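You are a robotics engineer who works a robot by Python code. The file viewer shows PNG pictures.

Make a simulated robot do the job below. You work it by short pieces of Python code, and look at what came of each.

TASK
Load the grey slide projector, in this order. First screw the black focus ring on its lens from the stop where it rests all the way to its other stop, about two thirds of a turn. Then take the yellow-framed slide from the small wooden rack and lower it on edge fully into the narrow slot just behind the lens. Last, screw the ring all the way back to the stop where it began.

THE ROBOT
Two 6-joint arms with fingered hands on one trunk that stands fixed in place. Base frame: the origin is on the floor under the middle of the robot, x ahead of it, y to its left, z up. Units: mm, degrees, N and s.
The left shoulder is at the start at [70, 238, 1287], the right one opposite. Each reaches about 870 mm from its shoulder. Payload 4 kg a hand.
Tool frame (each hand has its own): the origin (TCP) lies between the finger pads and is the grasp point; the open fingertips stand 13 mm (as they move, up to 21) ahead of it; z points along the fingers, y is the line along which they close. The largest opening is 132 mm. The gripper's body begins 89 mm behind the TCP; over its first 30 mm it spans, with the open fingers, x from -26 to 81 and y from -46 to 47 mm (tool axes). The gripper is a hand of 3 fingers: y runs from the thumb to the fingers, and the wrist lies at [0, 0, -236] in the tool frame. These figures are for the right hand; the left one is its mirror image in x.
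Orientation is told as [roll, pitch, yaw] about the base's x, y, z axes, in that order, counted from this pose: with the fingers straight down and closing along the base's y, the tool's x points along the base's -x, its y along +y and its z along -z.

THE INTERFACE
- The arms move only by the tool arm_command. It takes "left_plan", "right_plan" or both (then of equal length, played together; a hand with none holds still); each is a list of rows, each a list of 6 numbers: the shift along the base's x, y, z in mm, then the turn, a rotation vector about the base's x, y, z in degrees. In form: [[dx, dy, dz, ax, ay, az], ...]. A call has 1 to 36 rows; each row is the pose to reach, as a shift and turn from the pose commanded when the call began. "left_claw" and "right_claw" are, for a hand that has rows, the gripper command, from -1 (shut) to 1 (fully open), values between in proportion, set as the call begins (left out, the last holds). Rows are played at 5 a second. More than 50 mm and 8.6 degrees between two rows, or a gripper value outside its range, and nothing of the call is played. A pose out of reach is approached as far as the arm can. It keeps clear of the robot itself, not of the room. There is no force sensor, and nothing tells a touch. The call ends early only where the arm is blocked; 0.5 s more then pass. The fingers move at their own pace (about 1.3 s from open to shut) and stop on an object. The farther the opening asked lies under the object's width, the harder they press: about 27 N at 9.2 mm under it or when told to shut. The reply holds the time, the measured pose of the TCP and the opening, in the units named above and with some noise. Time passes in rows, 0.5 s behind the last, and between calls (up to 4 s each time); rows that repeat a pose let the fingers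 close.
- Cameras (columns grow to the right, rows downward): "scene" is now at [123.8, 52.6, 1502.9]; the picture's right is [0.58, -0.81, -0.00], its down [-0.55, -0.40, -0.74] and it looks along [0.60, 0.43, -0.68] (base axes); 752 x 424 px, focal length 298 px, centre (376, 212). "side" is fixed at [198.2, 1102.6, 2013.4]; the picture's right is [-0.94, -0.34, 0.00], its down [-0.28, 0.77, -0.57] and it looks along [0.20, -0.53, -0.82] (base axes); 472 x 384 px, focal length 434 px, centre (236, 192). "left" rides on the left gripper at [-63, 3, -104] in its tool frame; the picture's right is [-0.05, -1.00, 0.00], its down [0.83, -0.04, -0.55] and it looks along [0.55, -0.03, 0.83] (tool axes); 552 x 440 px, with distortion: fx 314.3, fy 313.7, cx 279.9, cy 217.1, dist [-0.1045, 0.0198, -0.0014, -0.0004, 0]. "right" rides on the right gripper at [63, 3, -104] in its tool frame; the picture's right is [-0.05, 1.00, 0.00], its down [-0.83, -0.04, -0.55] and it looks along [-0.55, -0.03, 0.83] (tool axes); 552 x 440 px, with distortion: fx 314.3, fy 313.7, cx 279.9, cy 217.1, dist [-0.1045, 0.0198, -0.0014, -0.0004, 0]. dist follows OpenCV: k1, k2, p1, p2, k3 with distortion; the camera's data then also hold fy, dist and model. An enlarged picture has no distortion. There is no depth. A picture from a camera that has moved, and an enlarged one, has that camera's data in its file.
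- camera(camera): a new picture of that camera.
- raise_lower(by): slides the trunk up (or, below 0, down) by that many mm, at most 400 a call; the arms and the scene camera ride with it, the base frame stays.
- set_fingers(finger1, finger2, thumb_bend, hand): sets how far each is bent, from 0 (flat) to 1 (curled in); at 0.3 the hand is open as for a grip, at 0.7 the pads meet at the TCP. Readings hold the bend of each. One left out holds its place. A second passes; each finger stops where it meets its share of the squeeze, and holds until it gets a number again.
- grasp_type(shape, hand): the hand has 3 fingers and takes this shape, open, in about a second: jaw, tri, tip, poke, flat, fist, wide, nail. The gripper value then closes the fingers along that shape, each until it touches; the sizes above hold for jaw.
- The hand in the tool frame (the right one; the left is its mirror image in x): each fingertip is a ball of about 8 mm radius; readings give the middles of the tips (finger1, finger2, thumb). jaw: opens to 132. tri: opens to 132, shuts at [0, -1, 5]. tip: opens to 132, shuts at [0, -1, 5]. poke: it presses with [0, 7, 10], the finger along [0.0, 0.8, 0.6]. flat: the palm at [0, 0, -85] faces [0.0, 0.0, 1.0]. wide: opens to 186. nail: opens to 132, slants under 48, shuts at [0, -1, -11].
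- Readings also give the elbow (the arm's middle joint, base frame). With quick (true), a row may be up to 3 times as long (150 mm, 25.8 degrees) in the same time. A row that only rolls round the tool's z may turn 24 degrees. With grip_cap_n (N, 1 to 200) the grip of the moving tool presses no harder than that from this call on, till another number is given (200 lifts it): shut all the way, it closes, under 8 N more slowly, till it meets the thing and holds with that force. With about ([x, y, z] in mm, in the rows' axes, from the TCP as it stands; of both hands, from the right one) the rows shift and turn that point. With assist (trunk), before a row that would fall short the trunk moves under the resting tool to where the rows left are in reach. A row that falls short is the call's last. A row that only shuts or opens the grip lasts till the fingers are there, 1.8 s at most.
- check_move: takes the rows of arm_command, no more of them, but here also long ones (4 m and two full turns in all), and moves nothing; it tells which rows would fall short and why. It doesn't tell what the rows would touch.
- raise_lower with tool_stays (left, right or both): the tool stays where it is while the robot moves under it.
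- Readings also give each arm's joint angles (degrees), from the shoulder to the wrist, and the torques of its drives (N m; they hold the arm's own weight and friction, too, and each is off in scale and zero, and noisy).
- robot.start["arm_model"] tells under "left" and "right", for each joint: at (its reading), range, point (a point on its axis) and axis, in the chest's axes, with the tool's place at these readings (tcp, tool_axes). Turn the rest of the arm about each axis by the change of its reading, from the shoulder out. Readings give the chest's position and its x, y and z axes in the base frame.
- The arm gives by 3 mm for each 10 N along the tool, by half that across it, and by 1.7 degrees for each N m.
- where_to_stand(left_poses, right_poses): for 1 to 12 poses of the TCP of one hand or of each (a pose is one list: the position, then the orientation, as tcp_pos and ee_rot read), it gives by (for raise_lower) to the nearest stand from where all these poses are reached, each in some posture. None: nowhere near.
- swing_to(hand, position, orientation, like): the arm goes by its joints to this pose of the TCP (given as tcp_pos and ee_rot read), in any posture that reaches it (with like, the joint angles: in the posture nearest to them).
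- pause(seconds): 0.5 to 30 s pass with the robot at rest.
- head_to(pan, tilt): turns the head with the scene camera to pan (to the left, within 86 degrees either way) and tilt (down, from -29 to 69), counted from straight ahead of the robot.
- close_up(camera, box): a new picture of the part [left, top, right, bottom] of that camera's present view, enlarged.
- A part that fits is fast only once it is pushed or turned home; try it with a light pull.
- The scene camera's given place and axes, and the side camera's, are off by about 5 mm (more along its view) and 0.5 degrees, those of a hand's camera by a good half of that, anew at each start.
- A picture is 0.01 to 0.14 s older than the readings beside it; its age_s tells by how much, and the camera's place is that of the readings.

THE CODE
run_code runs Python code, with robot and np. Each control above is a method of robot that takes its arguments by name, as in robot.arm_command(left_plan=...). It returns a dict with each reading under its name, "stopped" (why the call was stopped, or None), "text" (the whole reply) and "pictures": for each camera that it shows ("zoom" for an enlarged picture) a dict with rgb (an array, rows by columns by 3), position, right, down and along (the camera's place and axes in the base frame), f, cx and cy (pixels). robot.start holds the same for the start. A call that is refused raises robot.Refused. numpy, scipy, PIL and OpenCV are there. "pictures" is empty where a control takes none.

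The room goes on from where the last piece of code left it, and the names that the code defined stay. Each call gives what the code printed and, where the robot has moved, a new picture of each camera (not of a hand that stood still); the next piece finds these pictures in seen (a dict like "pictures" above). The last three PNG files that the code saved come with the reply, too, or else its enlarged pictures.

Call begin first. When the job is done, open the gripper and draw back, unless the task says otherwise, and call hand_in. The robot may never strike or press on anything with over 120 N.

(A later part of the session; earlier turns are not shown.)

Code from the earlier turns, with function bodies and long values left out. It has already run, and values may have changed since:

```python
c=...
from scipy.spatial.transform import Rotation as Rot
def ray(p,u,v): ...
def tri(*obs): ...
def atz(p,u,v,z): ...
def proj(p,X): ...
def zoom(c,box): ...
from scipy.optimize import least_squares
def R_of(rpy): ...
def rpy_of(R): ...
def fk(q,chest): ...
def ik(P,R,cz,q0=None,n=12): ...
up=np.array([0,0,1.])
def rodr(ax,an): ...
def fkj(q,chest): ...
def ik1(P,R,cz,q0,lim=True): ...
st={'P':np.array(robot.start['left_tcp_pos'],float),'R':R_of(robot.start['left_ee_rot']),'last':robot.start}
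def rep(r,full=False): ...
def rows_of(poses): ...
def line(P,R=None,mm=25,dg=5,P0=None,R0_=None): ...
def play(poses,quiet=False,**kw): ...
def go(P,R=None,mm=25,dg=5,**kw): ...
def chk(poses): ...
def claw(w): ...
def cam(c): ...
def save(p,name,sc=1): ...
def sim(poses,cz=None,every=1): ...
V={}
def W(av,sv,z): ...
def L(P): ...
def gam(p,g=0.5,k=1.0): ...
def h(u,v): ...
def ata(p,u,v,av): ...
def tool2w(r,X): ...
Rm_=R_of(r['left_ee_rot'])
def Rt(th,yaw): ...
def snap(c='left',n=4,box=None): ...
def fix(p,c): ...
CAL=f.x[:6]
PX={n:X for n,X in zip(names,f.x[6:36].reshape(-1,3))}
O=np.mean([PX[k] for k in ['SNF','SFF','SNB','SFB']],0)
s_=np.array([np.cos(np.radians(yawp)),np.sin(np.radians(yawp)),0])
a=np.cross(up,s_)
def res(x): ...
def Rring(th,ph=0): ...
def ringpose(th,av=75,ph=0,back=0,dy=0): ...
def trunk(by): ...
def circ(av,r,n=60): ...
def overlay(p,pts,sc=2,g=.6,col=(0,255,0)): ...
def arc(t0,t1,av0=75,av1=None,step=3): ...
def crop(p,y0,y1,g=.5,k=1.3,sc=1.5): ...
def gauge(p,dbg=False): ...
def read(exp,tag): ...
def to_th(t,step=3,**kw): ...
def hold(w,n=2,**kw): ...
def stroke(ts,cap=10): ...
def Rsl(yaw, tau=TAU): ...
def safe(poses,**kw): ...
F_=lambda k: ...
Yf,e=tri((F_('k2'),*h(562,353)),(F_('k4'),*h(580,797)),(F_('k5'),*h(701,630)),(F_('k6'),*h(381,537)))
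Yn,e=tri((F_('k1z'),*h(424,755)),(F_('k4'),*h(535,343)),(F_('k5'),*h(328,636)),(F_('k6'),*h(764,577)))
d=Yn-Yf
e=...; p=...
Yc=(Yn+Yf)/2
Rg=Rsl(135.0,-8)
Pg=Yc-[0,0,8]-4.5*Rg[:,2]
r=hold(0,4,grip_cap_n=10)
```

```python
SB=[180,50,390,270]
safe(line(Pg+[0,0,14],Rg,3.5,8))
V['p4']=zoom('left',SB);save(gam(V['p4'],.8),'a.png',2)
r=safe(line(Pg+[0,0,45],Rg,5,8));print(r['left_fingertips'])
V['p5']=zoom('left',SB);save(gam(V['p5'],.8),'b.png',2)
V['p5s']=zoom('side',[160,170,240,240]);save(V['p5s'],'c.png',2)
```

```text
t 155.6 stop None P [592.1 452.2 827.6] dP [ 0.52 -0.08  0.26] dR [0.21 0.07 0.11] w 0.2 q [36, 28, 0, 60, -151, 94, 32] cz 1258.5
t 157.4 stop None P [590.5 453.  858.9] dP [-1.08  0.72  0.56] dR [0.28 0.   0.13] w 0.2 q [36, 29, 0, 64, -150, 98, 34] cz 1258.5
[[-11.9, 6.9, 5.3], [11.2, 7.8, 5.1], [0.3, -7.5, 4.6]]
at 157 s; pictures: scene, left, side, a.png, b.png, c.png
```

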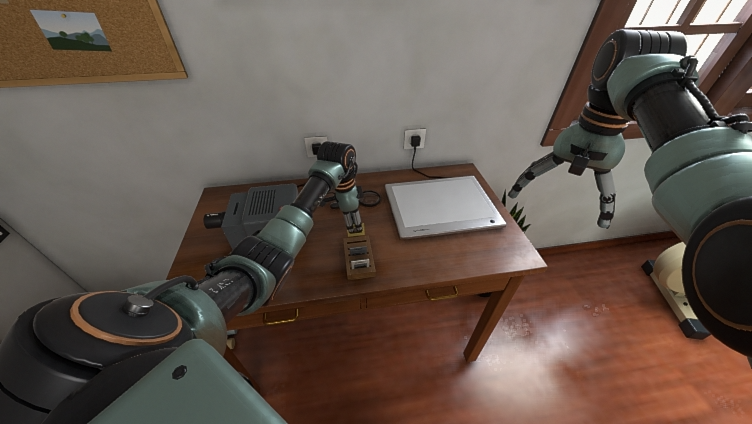

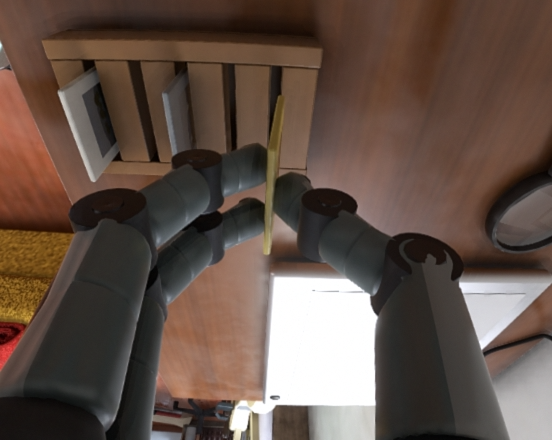

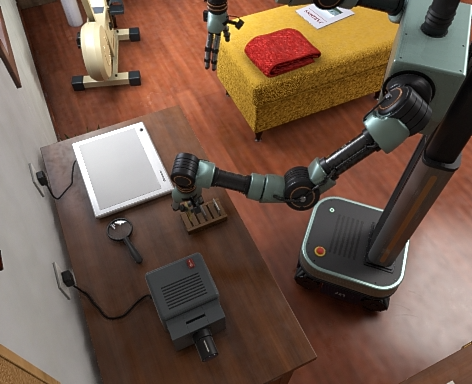

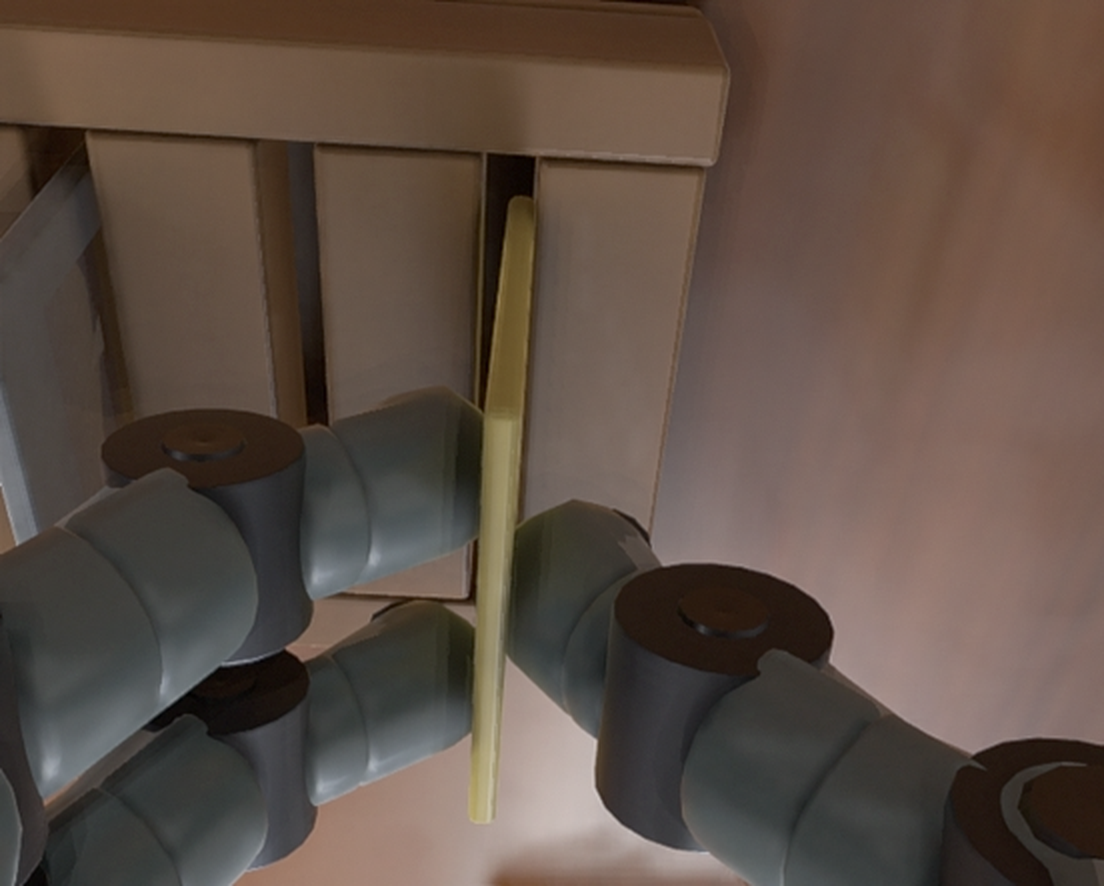

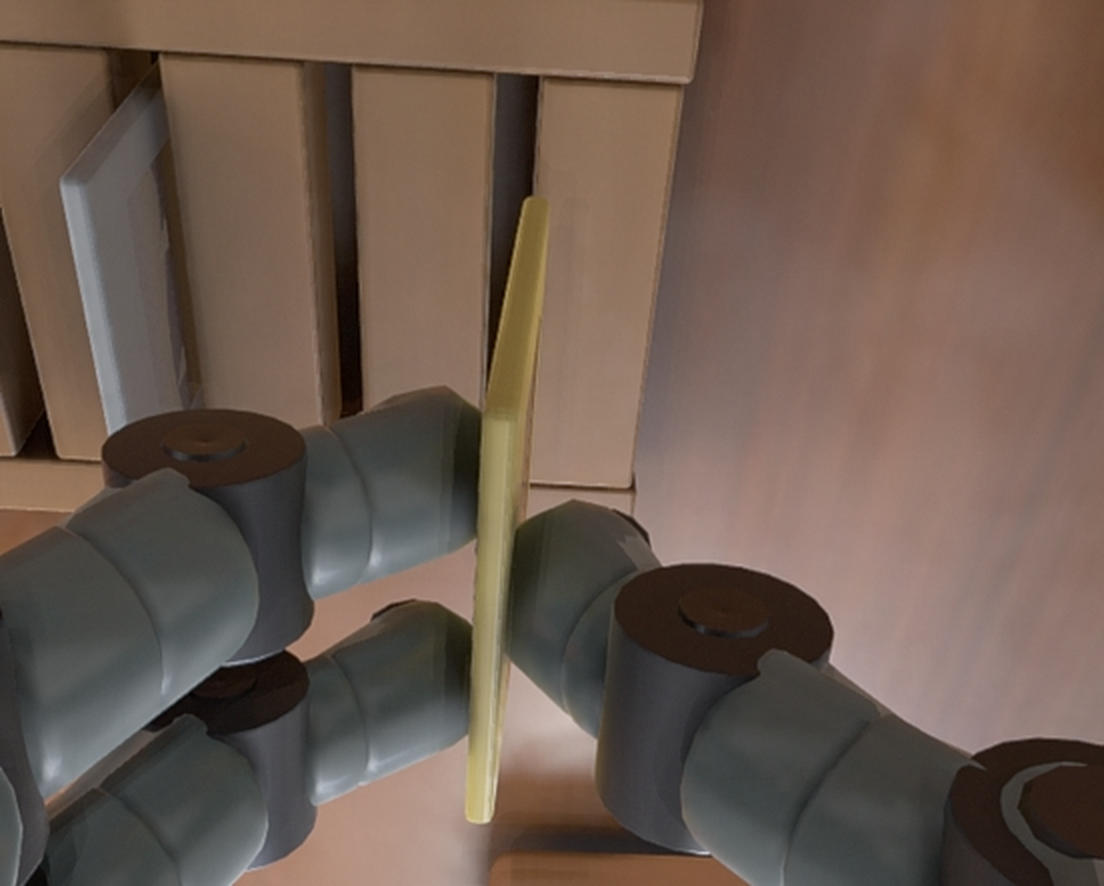

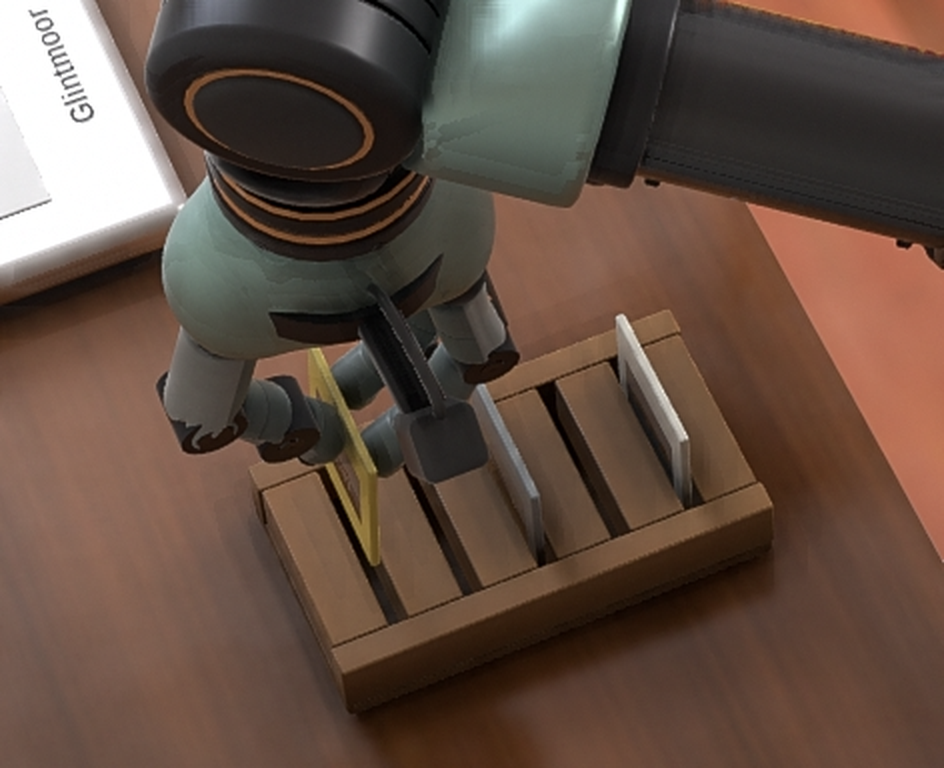

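```python
r=robot.camera(camera='left');p=r['pictures']['left'];Rm_=R_of(r['left_ee_rot'])
CT={k:Rm_.T@p[k] for k in ['right','down','along']};CT['position']=Rm_.T@(p['position']-r['left_tcp_pos']);print(CT)
def intool(z):
    # zoom picture -> same picture with calibrated pose in the tool frame
    q=dict(z);q.update(CT);return fix(q,CAL)
def slidefit(z,tn,tf,bn):
    q=intool(z)
    def corners(x):
        Rr=Rot.from_rotvec(np.radians(x[3:])).as_matrix()@(Rg.T@np.array([a,s_,up]).T)
        return [x[:3]+Rr@np.array(v) for v in [(24.7,0,0),(-24.7,0,0),(24.7,0,-49.6),(-24.7,0,-49.6)]],Rr
    x0=np.r_[Rg.T@(Yc-Pg),0,0,0]
    def rs(x):
        c,_=corners(x);return np.r_[np.concatenate([proj(q,c[i])-h(*u) for i,u in enumerate([tn,tf,bn])]),(x[:3]-x0[:3])/1.5,x[4]/1.5]
    f=least_squares(rs,x0);c,Rr=corners(f.x);print('fit',f.x,'x0',x0[:3],'res',f.fun)
    return np.array(c),Rr
c,Rr=slidefit(V['p5'],(499,413),(479,820),(536,199));print(c)
safe(line(Pg+[0,0,150],Rg,15,8));robot.pause(seconds=2)
V['p6']=zoom('left',SB);save(gam(V['p6'],.8),'b.png',2)
```

```text
Traceback (most recent call last):
  File "code40", line 1, in <module>
    r=robot.camera(camera='left');p=r['pictures']['left'];Rm_=R_of(r['left_ee_rot'])
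                                                                   ~^^^^^^^^^^^^^^^
KeyError: 'left_ee_rot'
at 157 s; pictures: none, as the robot has not moved
```

```python
r=st['last'];p=cam('left');Rm_=R_of(r['left_ee_rot'])
CT={k:Rm_.T@p[k] for k in ['right','down','along']};CT['position']=Rm_.T@(p['position']-r['left_tcp_pos']);print(CT)
def intool(z):
    q=dict(z);q.update(CT);return fix(q,CAL)
def slidefit(z,tn,tf,bn):
    q=intool(z)
    def corners(x):
        Rr=Rot.from_rotvec(np.radians(x[3:])).as_matrix()@(Rg.T@np.array([a,s_,up]).T)
        return [x[:3]+Rr@np.array(v) for v in [(24.7,0,0),(-24.7,0,0),(24.7,0,-49.6),(-24.7,0,-49.6)]],Rr
    x0=np.r_[Rg.T@(Yc-Pg),0,0,0]
    def rs(x):
        c,_=corners(x);return np.r_[np.concatenate([proj(q,c[i])-h(*u) for i,u in enumerate([tn,tf,bn])]),(x[:3]-x0[:3])/1.5,x[4]/1.5]
    f=least_squares(rs,x0);c,Rr=corners(f.x);print('fit',f.x,'x0',x0[:3],'res',f.fun)
    return np.array(c),Rr
c,Rr=slidefit(V['p5'],(499,413),(479,820),(536,199));print(c)
safe(line(Pg+[0,0,150],Rg,15,8));robot.pause(seconds=2)
V['p6']=zoom('left',SB);save(gam(V['p6'],.8),'b.png',2)
```

```text
{'right': array([-0.05, -1.  , -0.  ]), 'down': array([ 0.83, -0.04, -0.56]), 'along': array([ 0.55, -0.03,  0.83]), 'position': array([ -62.22,    4.11, -102.81])}
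fit [ 1.83  1.35 -3.94  3.28  1.07  0.72] x0 [ 1.11  0.   -3.42] res [ 0.05  0.07  0.07 -0.1   0.01 -0.08  0.48  0.9  -0.34  0.71]
[[-22.69   1.14  -6.93]
 [ 26.35   1.56  -0.95]
 [-28.66  -1.76  42.23]
 [ 20.38  -1.34  48.21]]
t 159.2 stop None P [592.2 452.5 961.1] dP [ 0.62  0.22 -2.24] dR [0.28 0.   0.13] w 0.2 q [43, 32, 0, 72, -148, 112, 37] cz 1258.5
at 161 s; pictures: scene, left, side, b.png
```

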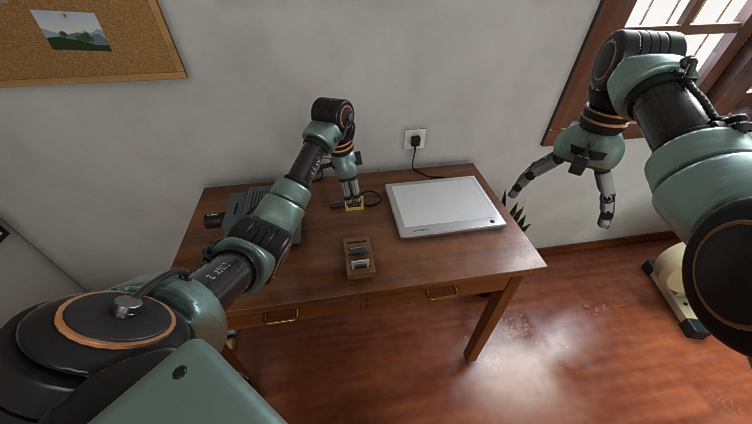

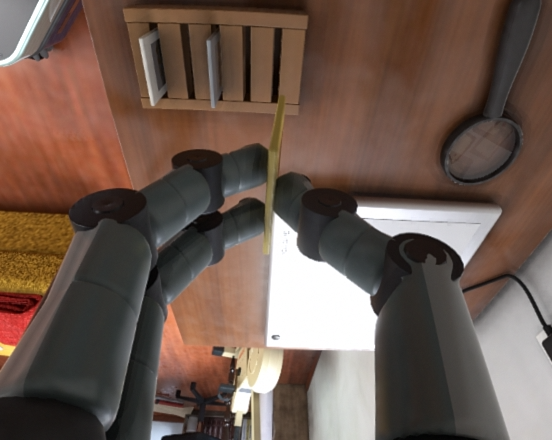

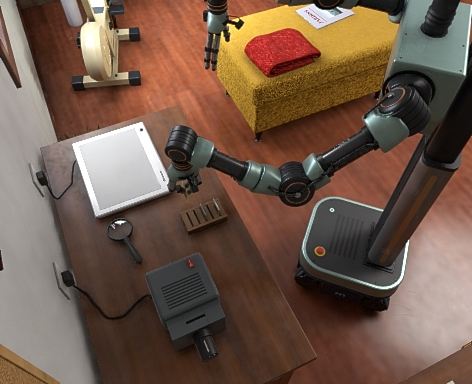

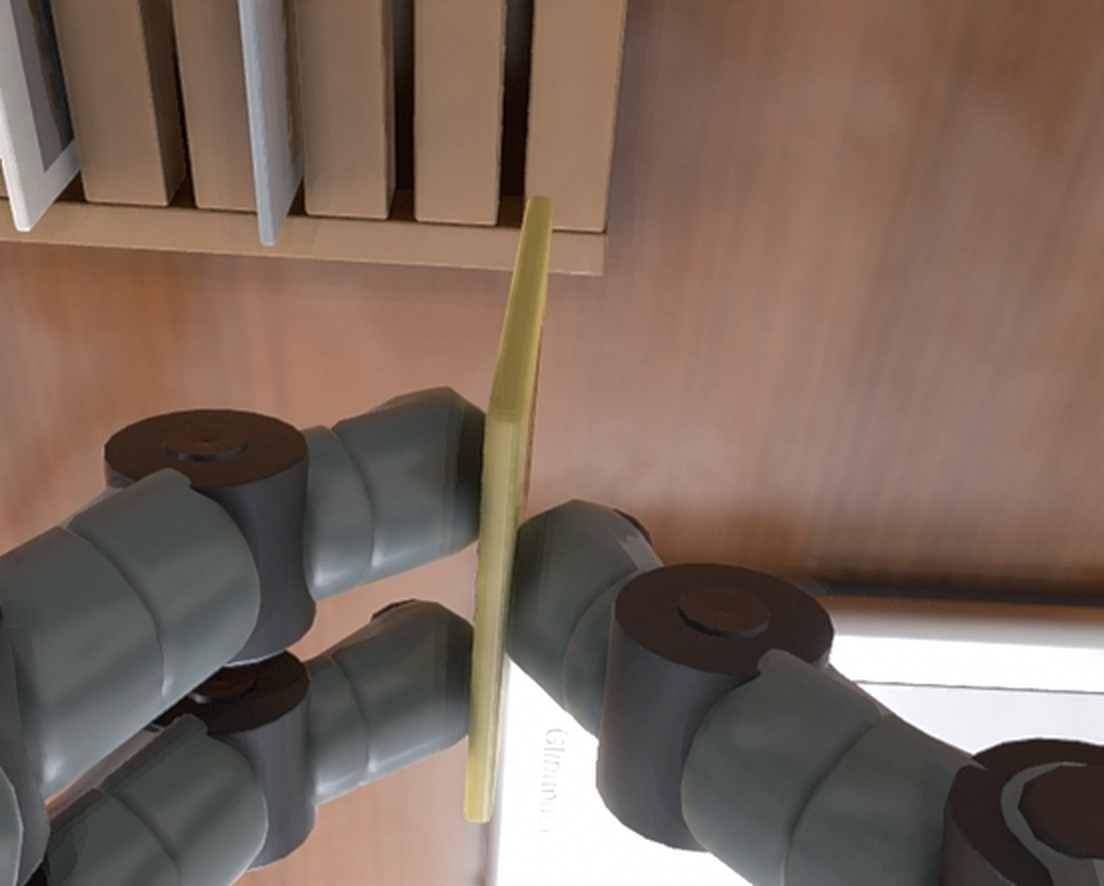

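```python
CT['position']=np.array([-63,3,-104.])
c,Rr=slidefit(V['p6'],(499,416),(477,819),(539,199));print(c)
# slide frame in the tool: columns = (near end, normal, up); at the slot the near end points along -s
def slotpose(dz,da=0,ds=0):
    Rw=np.array([-s_,np.cross(up,-s_)*np.sign(np.linalg.det(Rr)*1.0),up]).T
    if np.linalg.det(Rw)*np.linalg.det(Rr)<0: Rw[:,1]*=-1
    R=Rw@Rr.T;b=(c[2]+c[3])/2
    return W(da,ds,O[2]+dz)-R@b,R
P,R=slotpose(12);print(P,L(P),rpy_of(R),R[:,2]@a,R[:,2]@s_)
pa=line([520,580,985],Rot.from_rotvec([0,0,np.radians(45)]).as_matrix()@Rg,20,6)
pb=line(slotpose(50)[0],R,20,6,*pa[-1])
pc=line(slotpose(-28)[0],R,10,6,*pb[-1])
sim(pa+pb+pc,every=3)
chk(pa+pb+pc)
```

```text
fit [ 1.4   0.36 -4.7   3.63  0.69  1.06] x0 [ 1.11  0.   -3.42] res [ 0.    0.09  0.04 -0.28 -0.01  0.07  0.19  0.24 -0.85  0.46]
[[-23.09   0.03  -7.86]
 [ 25.9    0.69  -1.54]
 [-29.37  -3.21  41.24]
 [ 19.62  -2.55  47.55]]
[424.91 774.17 932.45] [  0.03  -0.79 932.45] [   3.77    7.27 -133.95] -0.06299955775075178 0.12775171948059194
0 [583. 468. 966.] [  42.   34.    0.   72. -146.  111.   42.] 0.0 elbow [ 271.  418. 1083.]
3 [556. 516. 974.] [  38.   42.    0.   75. -139.  109.   58.] 0.0 elbow [ 241.  453. 1091.]
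6 [529. 564. 982.] [  34.   50.    0.   75. -133.  107.   73.] 0.0 elbow [ 211.  484. 1106.]
9 [503. 615. 982.] [  30.   57.    0.   72. -128.  102.   83.] 0.0 elbow [ 184.  508. 1126.]
12 [477. 668. 978.] [  28.   63.    0.   65. -124.   98.   89.] 0.0 elbow [ 167.  523. 1145.]
15 [451. 721. 974.] [  30.   65.    0.   56. -124.   94.   92.] 0.0 elbow [ 165.  529. 1159.]
18 [425. 774. 970.] [  41.   64.    0.   40. -133.   92.   91.] 0.1 elbow [ 184.  527. 1174.]
21 [425. 774. 941.] [  39.   63.    0.   37. -132.   88.   90.] 0.1 elbow [ 186.  524. 1165.]
24 [425. 774. 912.] [  39.   61.    0.   33. -133.   85.   89.] 0.2 elbow [ 192.  518. 1158.]
26 [425. 774. 892.] [  40.   59.    0.   29. -135.   82.   87.] 0.0 elbow [ 200.  514. 1155.]
every row is in reach
left fingertips at the last pose, as now bent (base frame): [[422.0, 761.0, 886.0], [439.0, 778.0, 889.0], [419.0, 780.0, 888.0]]
at 161 s; pictures: scene, side
```

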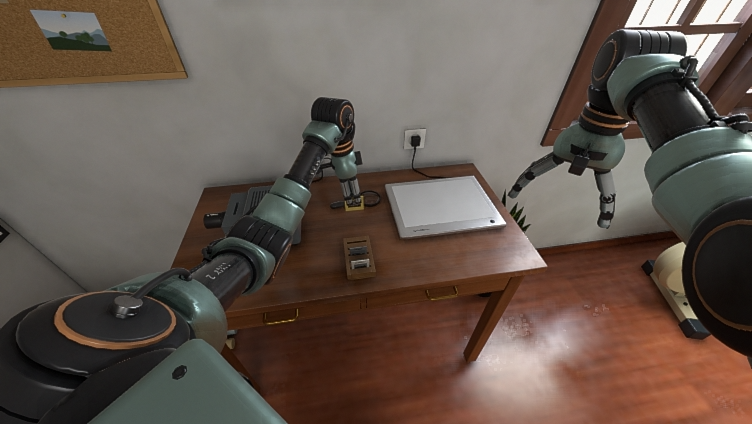

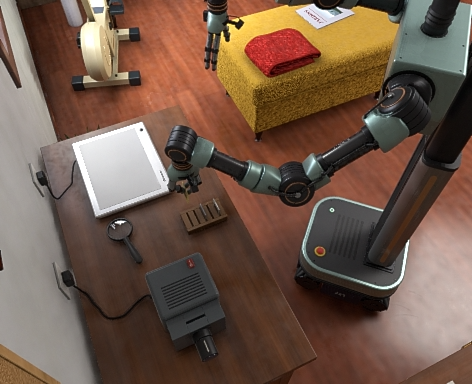

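```python
play(pa+pb)
play(line(*slotpose(12),mm=8));r=robot.pause(seconds=.5);rep(r)
SB2=[170,40,400,270]
def look(tag):
    V[tag]=zoom('left',SB2);save(overlay(V[tag],[PX[k] for k in ['SNF','SFF','SNB','SFB']],g=.75),'a.png')
    V[tag+'s']=zoom('side',[160,280,230,340]);save(gam(V[tag+'s'],.75),'b.png',2)
look('i1')
```

```text
t 166.2 stop None P [424.4 775.8 970.5] dP [-0.51  1.63  0.05] dR [-0.01  0.24  0.17] w 0.2 q [40, 65, 0, 41, -131, 93, 92] cz 1256.4
t 167.5 stop None P [424.9 775.1 931.3] dP [-0.01  0.93 -1.15] dR [-0.08  0.17  0.06] w 0.2 q [37, 63, 0, 38, -131, 88, 91] cz 1256.4
t 168.0 stop None P [424.8 775.1 931.6] dP [-0.11  0.93 -0.85] dR [-0.01  0.24  0.17] w 0.2 q [37, 63, 0, 38, -131, 88, 91] cz 1256.4
at 168 s; pictures: scene, left, side, a.png, b.png
```

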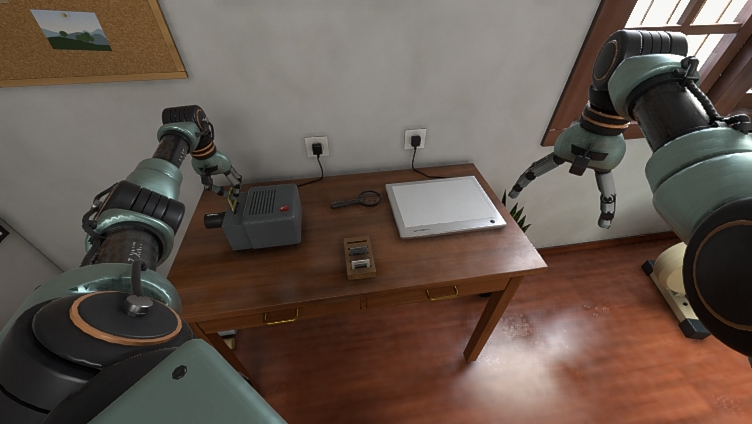

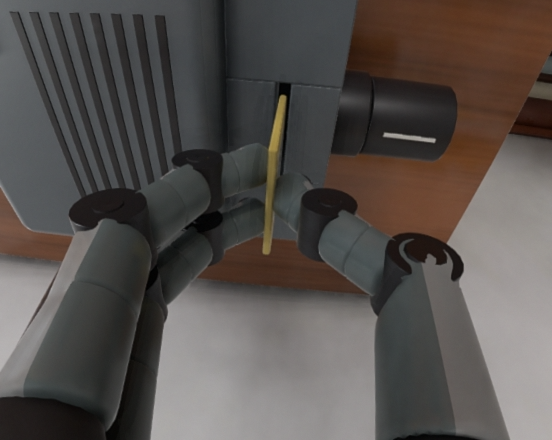

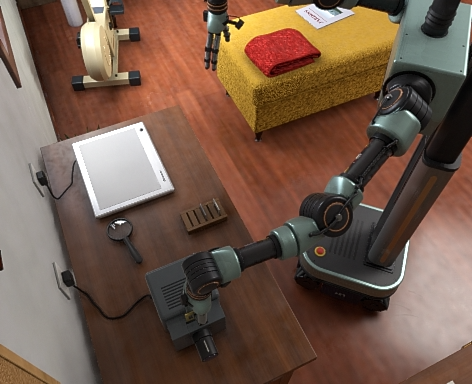

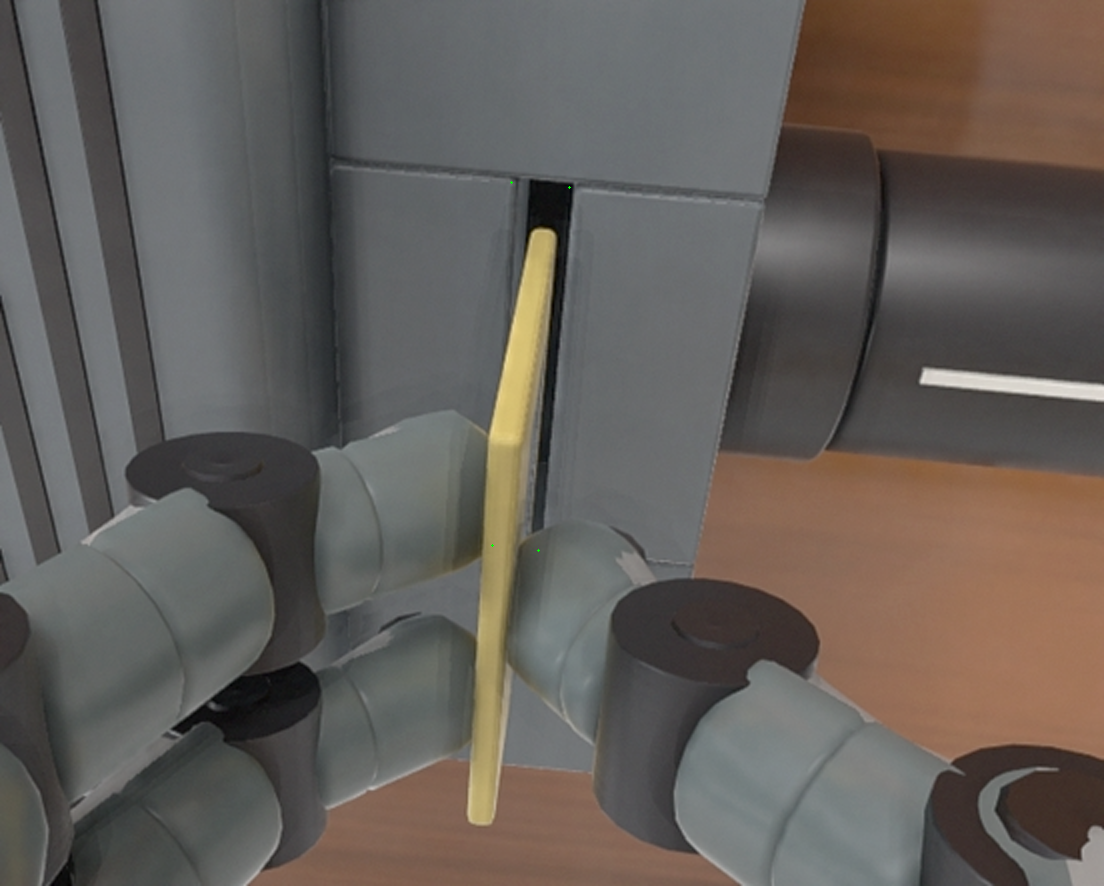

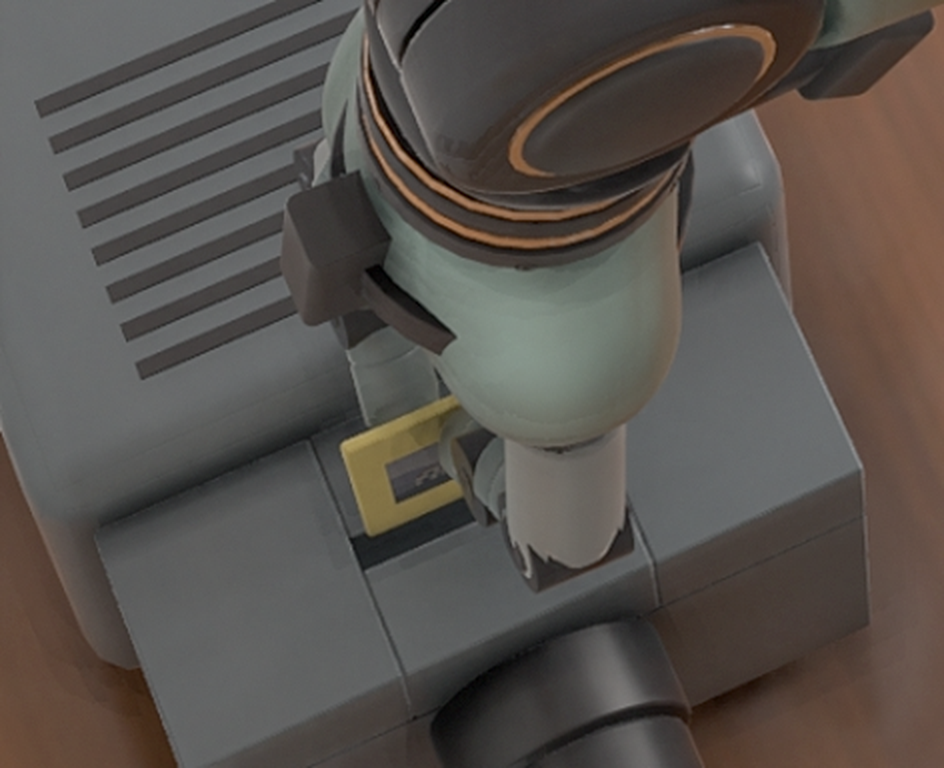

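```python
def rel(z,tn,tf,bn,sb,sf):
    cc,_=slidefit(z,tn,tf,bn);q=fix(z,CAL);t=intool(z)
    Mq=np.array([q['right'],q['down'],q['along']]).T;Mt=np.array([t['right'],t['down'],t['along']]).T
    Wc=[q['position']+Mq@Mt.T@(X-t['position']) for X in cc]
    print('slide corners',[L(X) for X in Wc])
    print('slot near end',L(atz(q,*h(*sb),O[2])),L(atz(q,*h(*sf),O[2])))
rel(V['i1'],(505,441),(481,822),(543,230),(519,179),(575,184))
play(line(*slotpose(3),mm=3));r=robot.pause(seconds=.5);rep(r)
look('i2')
```

```text
fit [ 1.39  0.16 -4.98  3.67  0.24  1.39] x0 [ 1.11  0.   -3.42] res [-0.    0.06  0.04 -0.34 -0.02  0.15  0.19  0.11 -1.04  0.16]
slide corners [array([  0.87, -24.69, 936.1 ]), array([  0.7 ,  24.7 , 935.48]), array([  1.09, -25.32, 886.5 ]), array([  0.93,  24.08, 885.88])]
slot near end [ -2.72 -27.47 875.71] [  4.27 -27.51 875.71]
t 168.8 stop None P [425.2 774.3 922. ] dP [ 0.29  0.13 -1.45] dR [-0.15  0.24  0.06] w 0.2 q [37, 63, 0, 38, -131, 87, 91] cz 1256.4
t 169.3 stop None P [425.  774.5 922.3] dP [ 0.09  0.33 -1.15] dR [-0.08  0.31  0.07] w 0.2 q [37, 63, 0, 38, -131, 87, 91] cz 1256.4
at 169 s; pictures: scene, left, side, a.png, b.png
```

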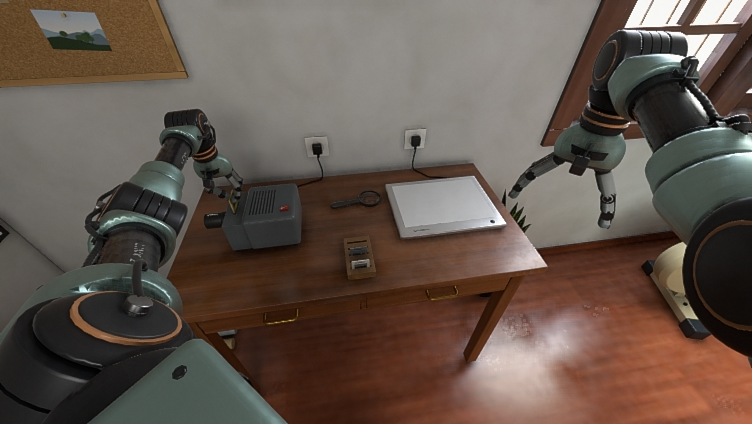

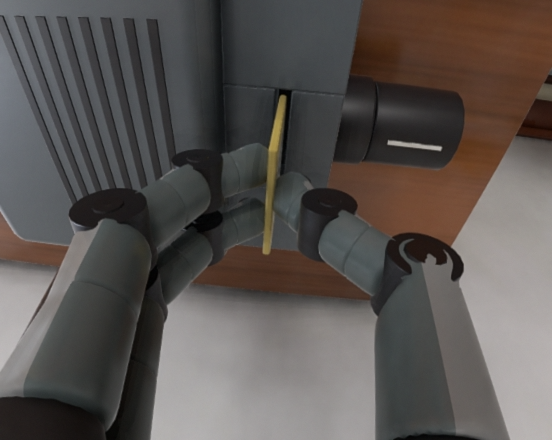

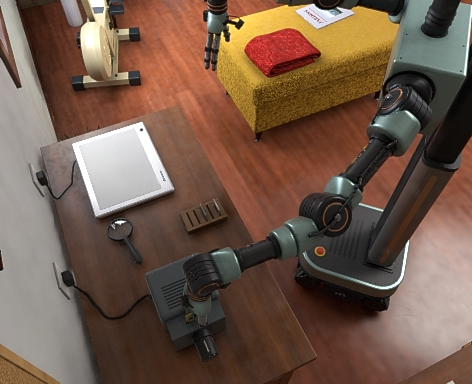

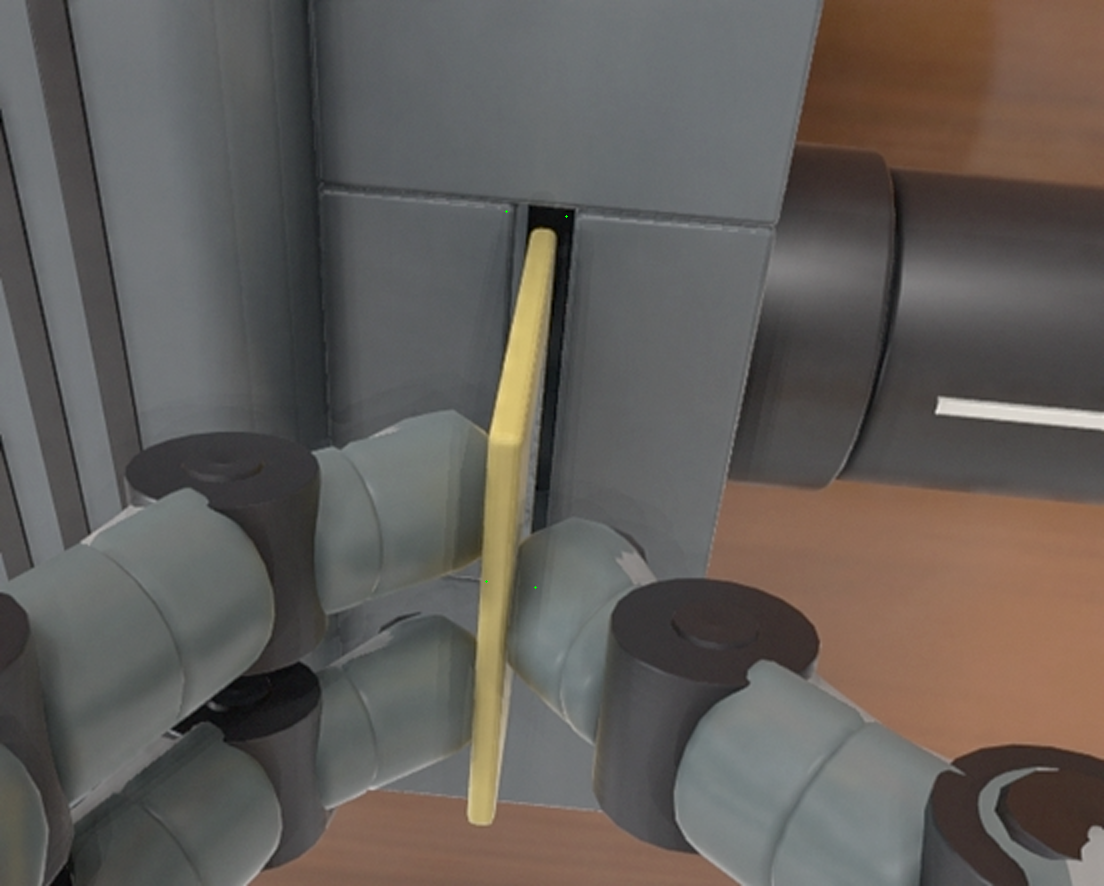

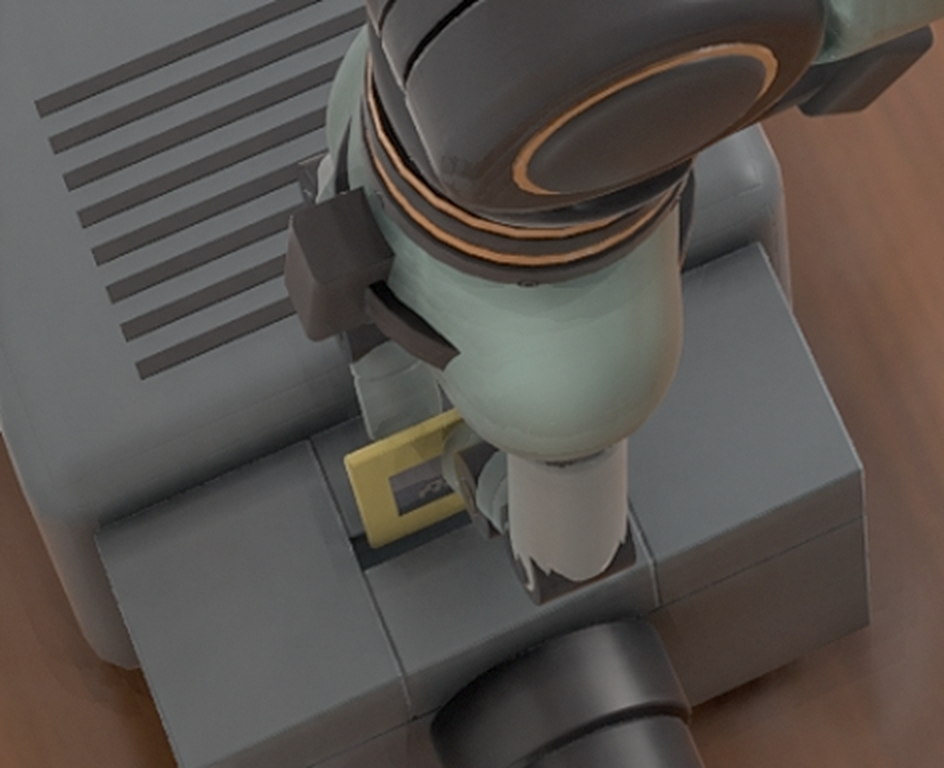

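```python
play(line(*slotpose(-6,.3),mm=2));V['i3']=zoom('left',SB2);save(gam(V['i3'],.75),'c.png',2)
play(line(*slotpose(-20,.3),mm=2.5));r=robot.pause(seconds=.5);rep(r);print(r['left_fingertips'])
look('i4')
```

```text
t 170.5 stop None P [425.3 774.6 915.6] dP [0.6  0.21 1.15] dR [-0.08  0.17  0.16] w 0.2 q [37, 62, 0, 36, -132, 86, 90] cz 1256.4
t 172.2 stop None P [425.  774.  900.1] dP [ 0.3  -0.39 -0.35] dR [-0.08  0.17  0.26] w 0.2 q [38, 61, 0, 33, -133, 84, 89] cz 1256.4
t 172.7 stop None P [424.8 774.1 900.2] dP [ 0.1  -0.29 -0.25] dR [ 0.06  0.31 -0.01] w 0.2 q [38, 61, 0, 34, -133, 84, 89] cz 1256.4
[[-11.9, 6.9, 5.3], [11.2, 7.8, 5.1], [0.3, -7.5, 4.6]]
at 173 s; pictures: scene, left, side, c.png, a.png, b.png
```

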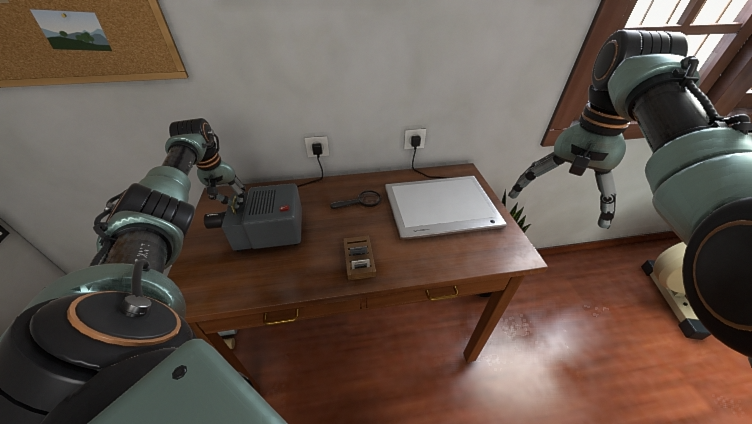

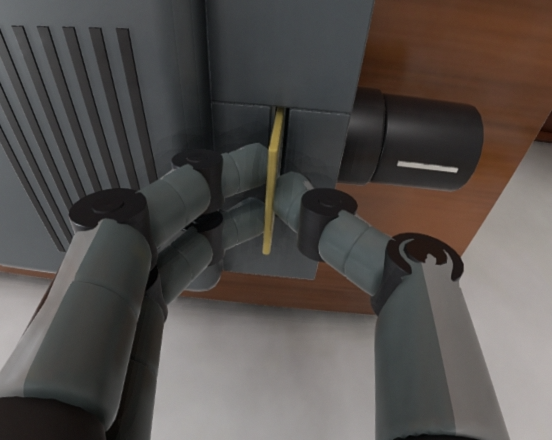

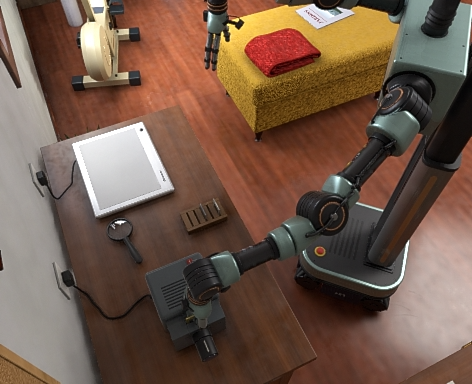

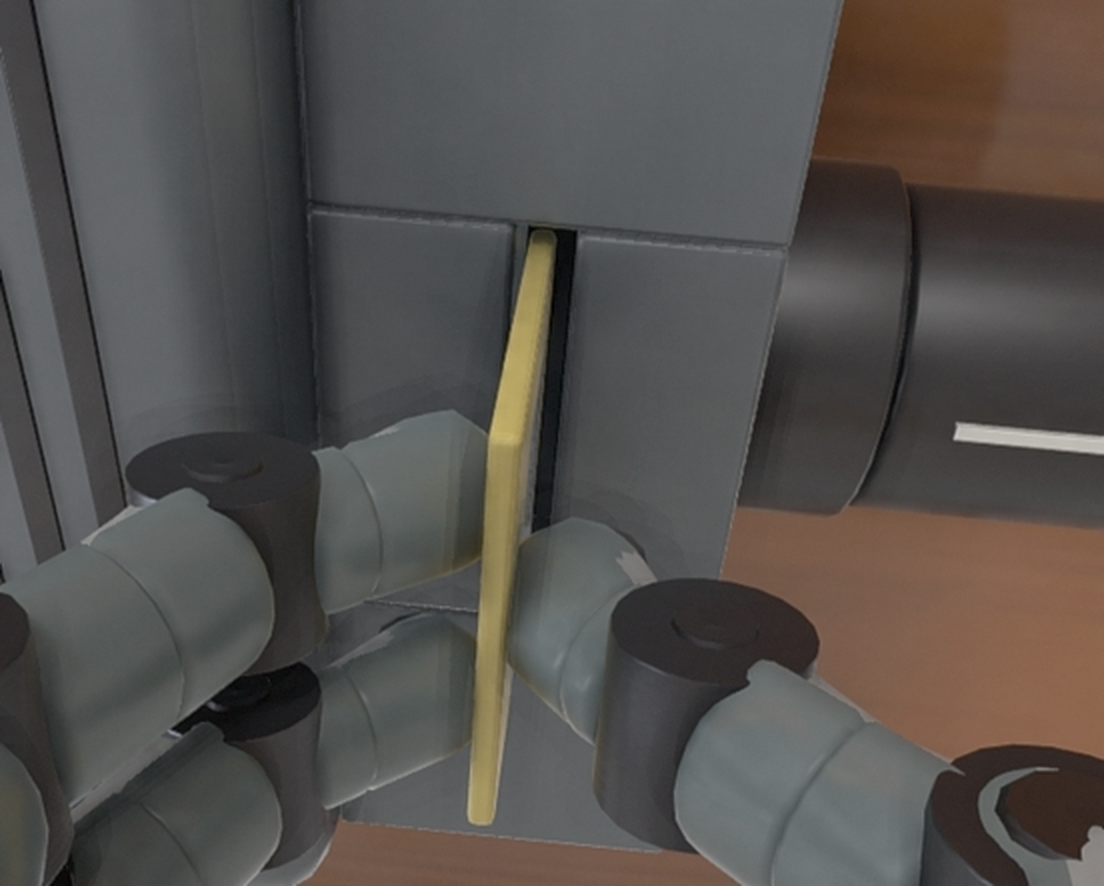

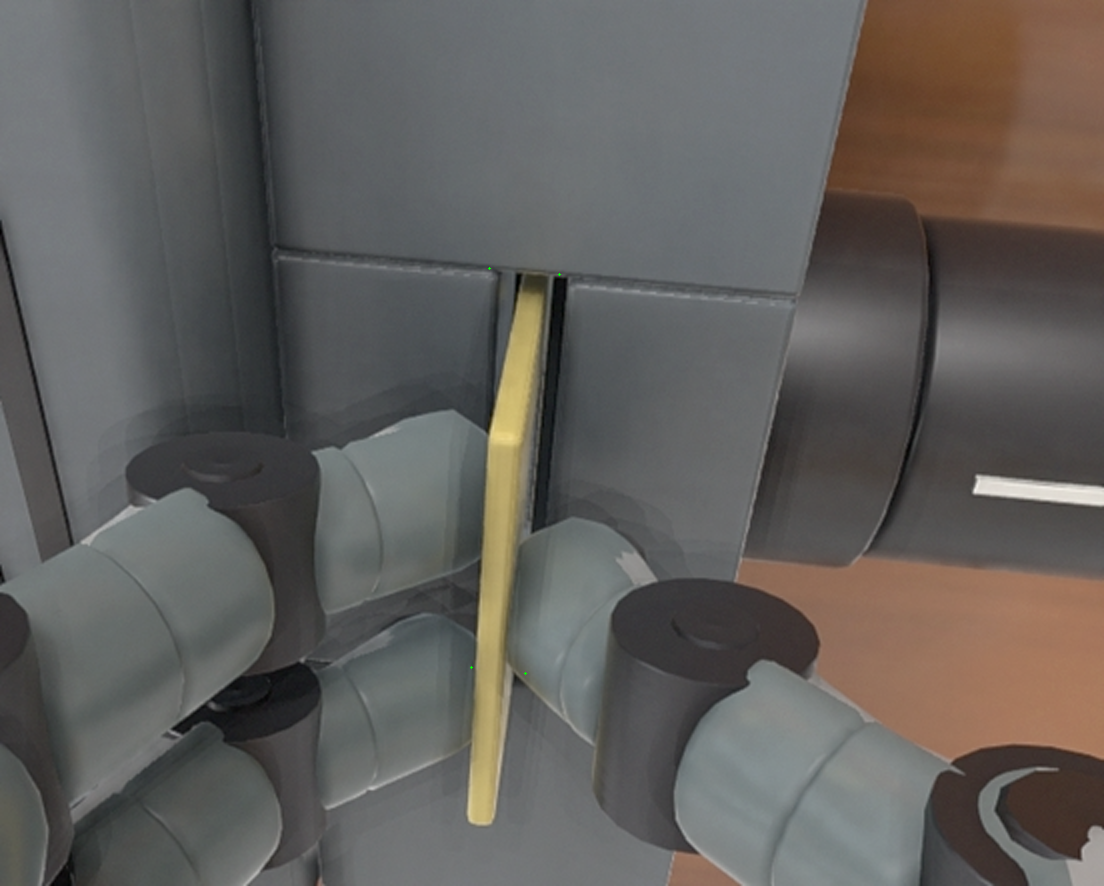

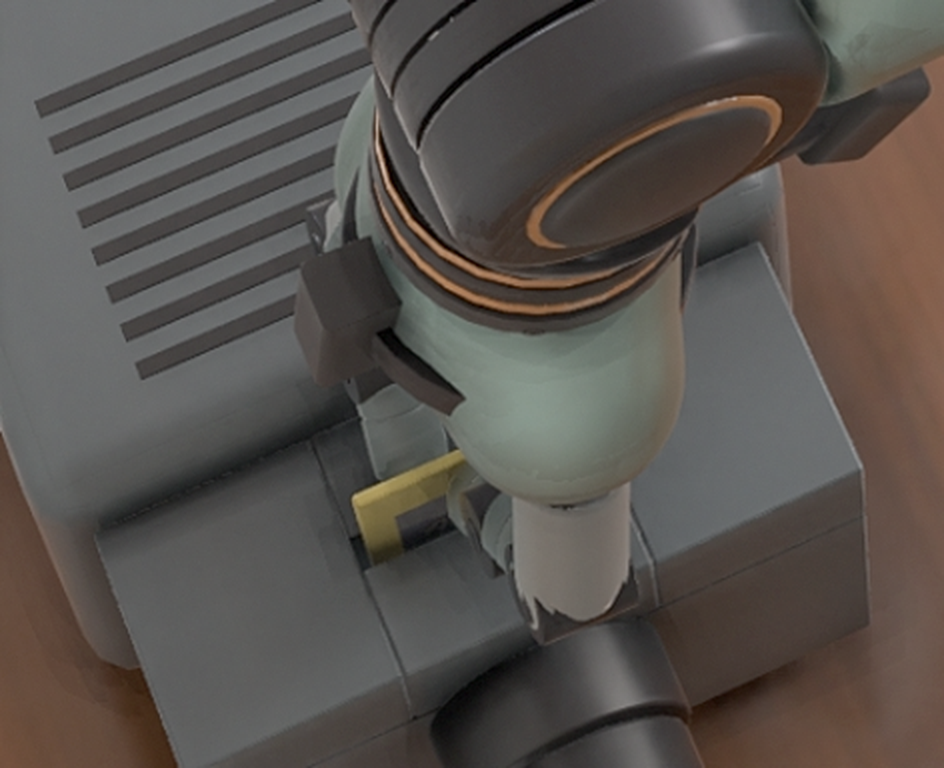

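```python
def ytop(z):
    im=z['rgb'].astype(int);m=(im[...,0]>90)&(im[...,1]>80)&(im[...,2]<im[...,1]*.72)&(im[...,1]>im[...,0]*.8)
    m[:,:225]=0;m[:,290:]=0;v,u=np.nonzero(m);k=v>v.max()-6;return v.max(),round(u[k].mean(),1),v.min()
print(ytop(V['i4']))
for dz in [-24,-26.5,-28]:
    r=play(line(*slotpose(dz,.3),mm=1.5));z=zoom('left',SB2);print(dz,ytop(z),r['left_joint torques'],r['left_fingertips'])
look('i5')
```

```text
(np.int64(411), np.float64(240.1), np.int64(148))
t 173.5 stop None P [424.3 775.  895.6] dP [-0.4   0.61 -0.85] dR [-0.15  0.24  0.16] w 0.2 q [38, 61, 0, 33, -132, 83, 89] cz 1256.4
-24 (np.int64(411), np.float64(240.0), np.int64(156)) [12.72, 12.45, 0.47, 4.33, 0.04, -0.08, -0.04] [[-11.9, 6.9, 5.3], [11.2, 7.8, 5.1], [0.3, -7.5, 4.6]]
t 174.3 stop None P [425.4 776.2 894. ] dP [0.7  1.81 0.05] dR [0.06 0.31 0.09] w 0.2 q [38, 60, 0, 32, -133, 83, 88] cz 1256.4
-26.5 (np.int64(411), np.float64(240.1), np.int64(160)) [13.43, 12.93, 0.21, 4.18, 0.06, -0.09, -0.04] [[-11.9, 6.9, 5.3], [11.2, 7.8, 5.1], [0.3, -7.5, 4.6]]
t 174.9 stop None P [425.6 775.8 892. ] dP [ 0.9   1.41 -0.45] dR [0.06 0.31 0.09] w 0.2 q [38, 60, 0, 32, -133, 83, 88] cz 1256.5
-28 (np.int64(412), np.float64(240.1), np.int64(164)) [13.08, 11.61, 0.26, 3.52, -0.05, -0.01, -0.09] [[-11.9, 6.9, 5.3], [11.2, 7.8, 5.1], [0.3, -7.5, 4.6]]
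at 175 s; pictures: scene, left, side, a.png, b.png
```

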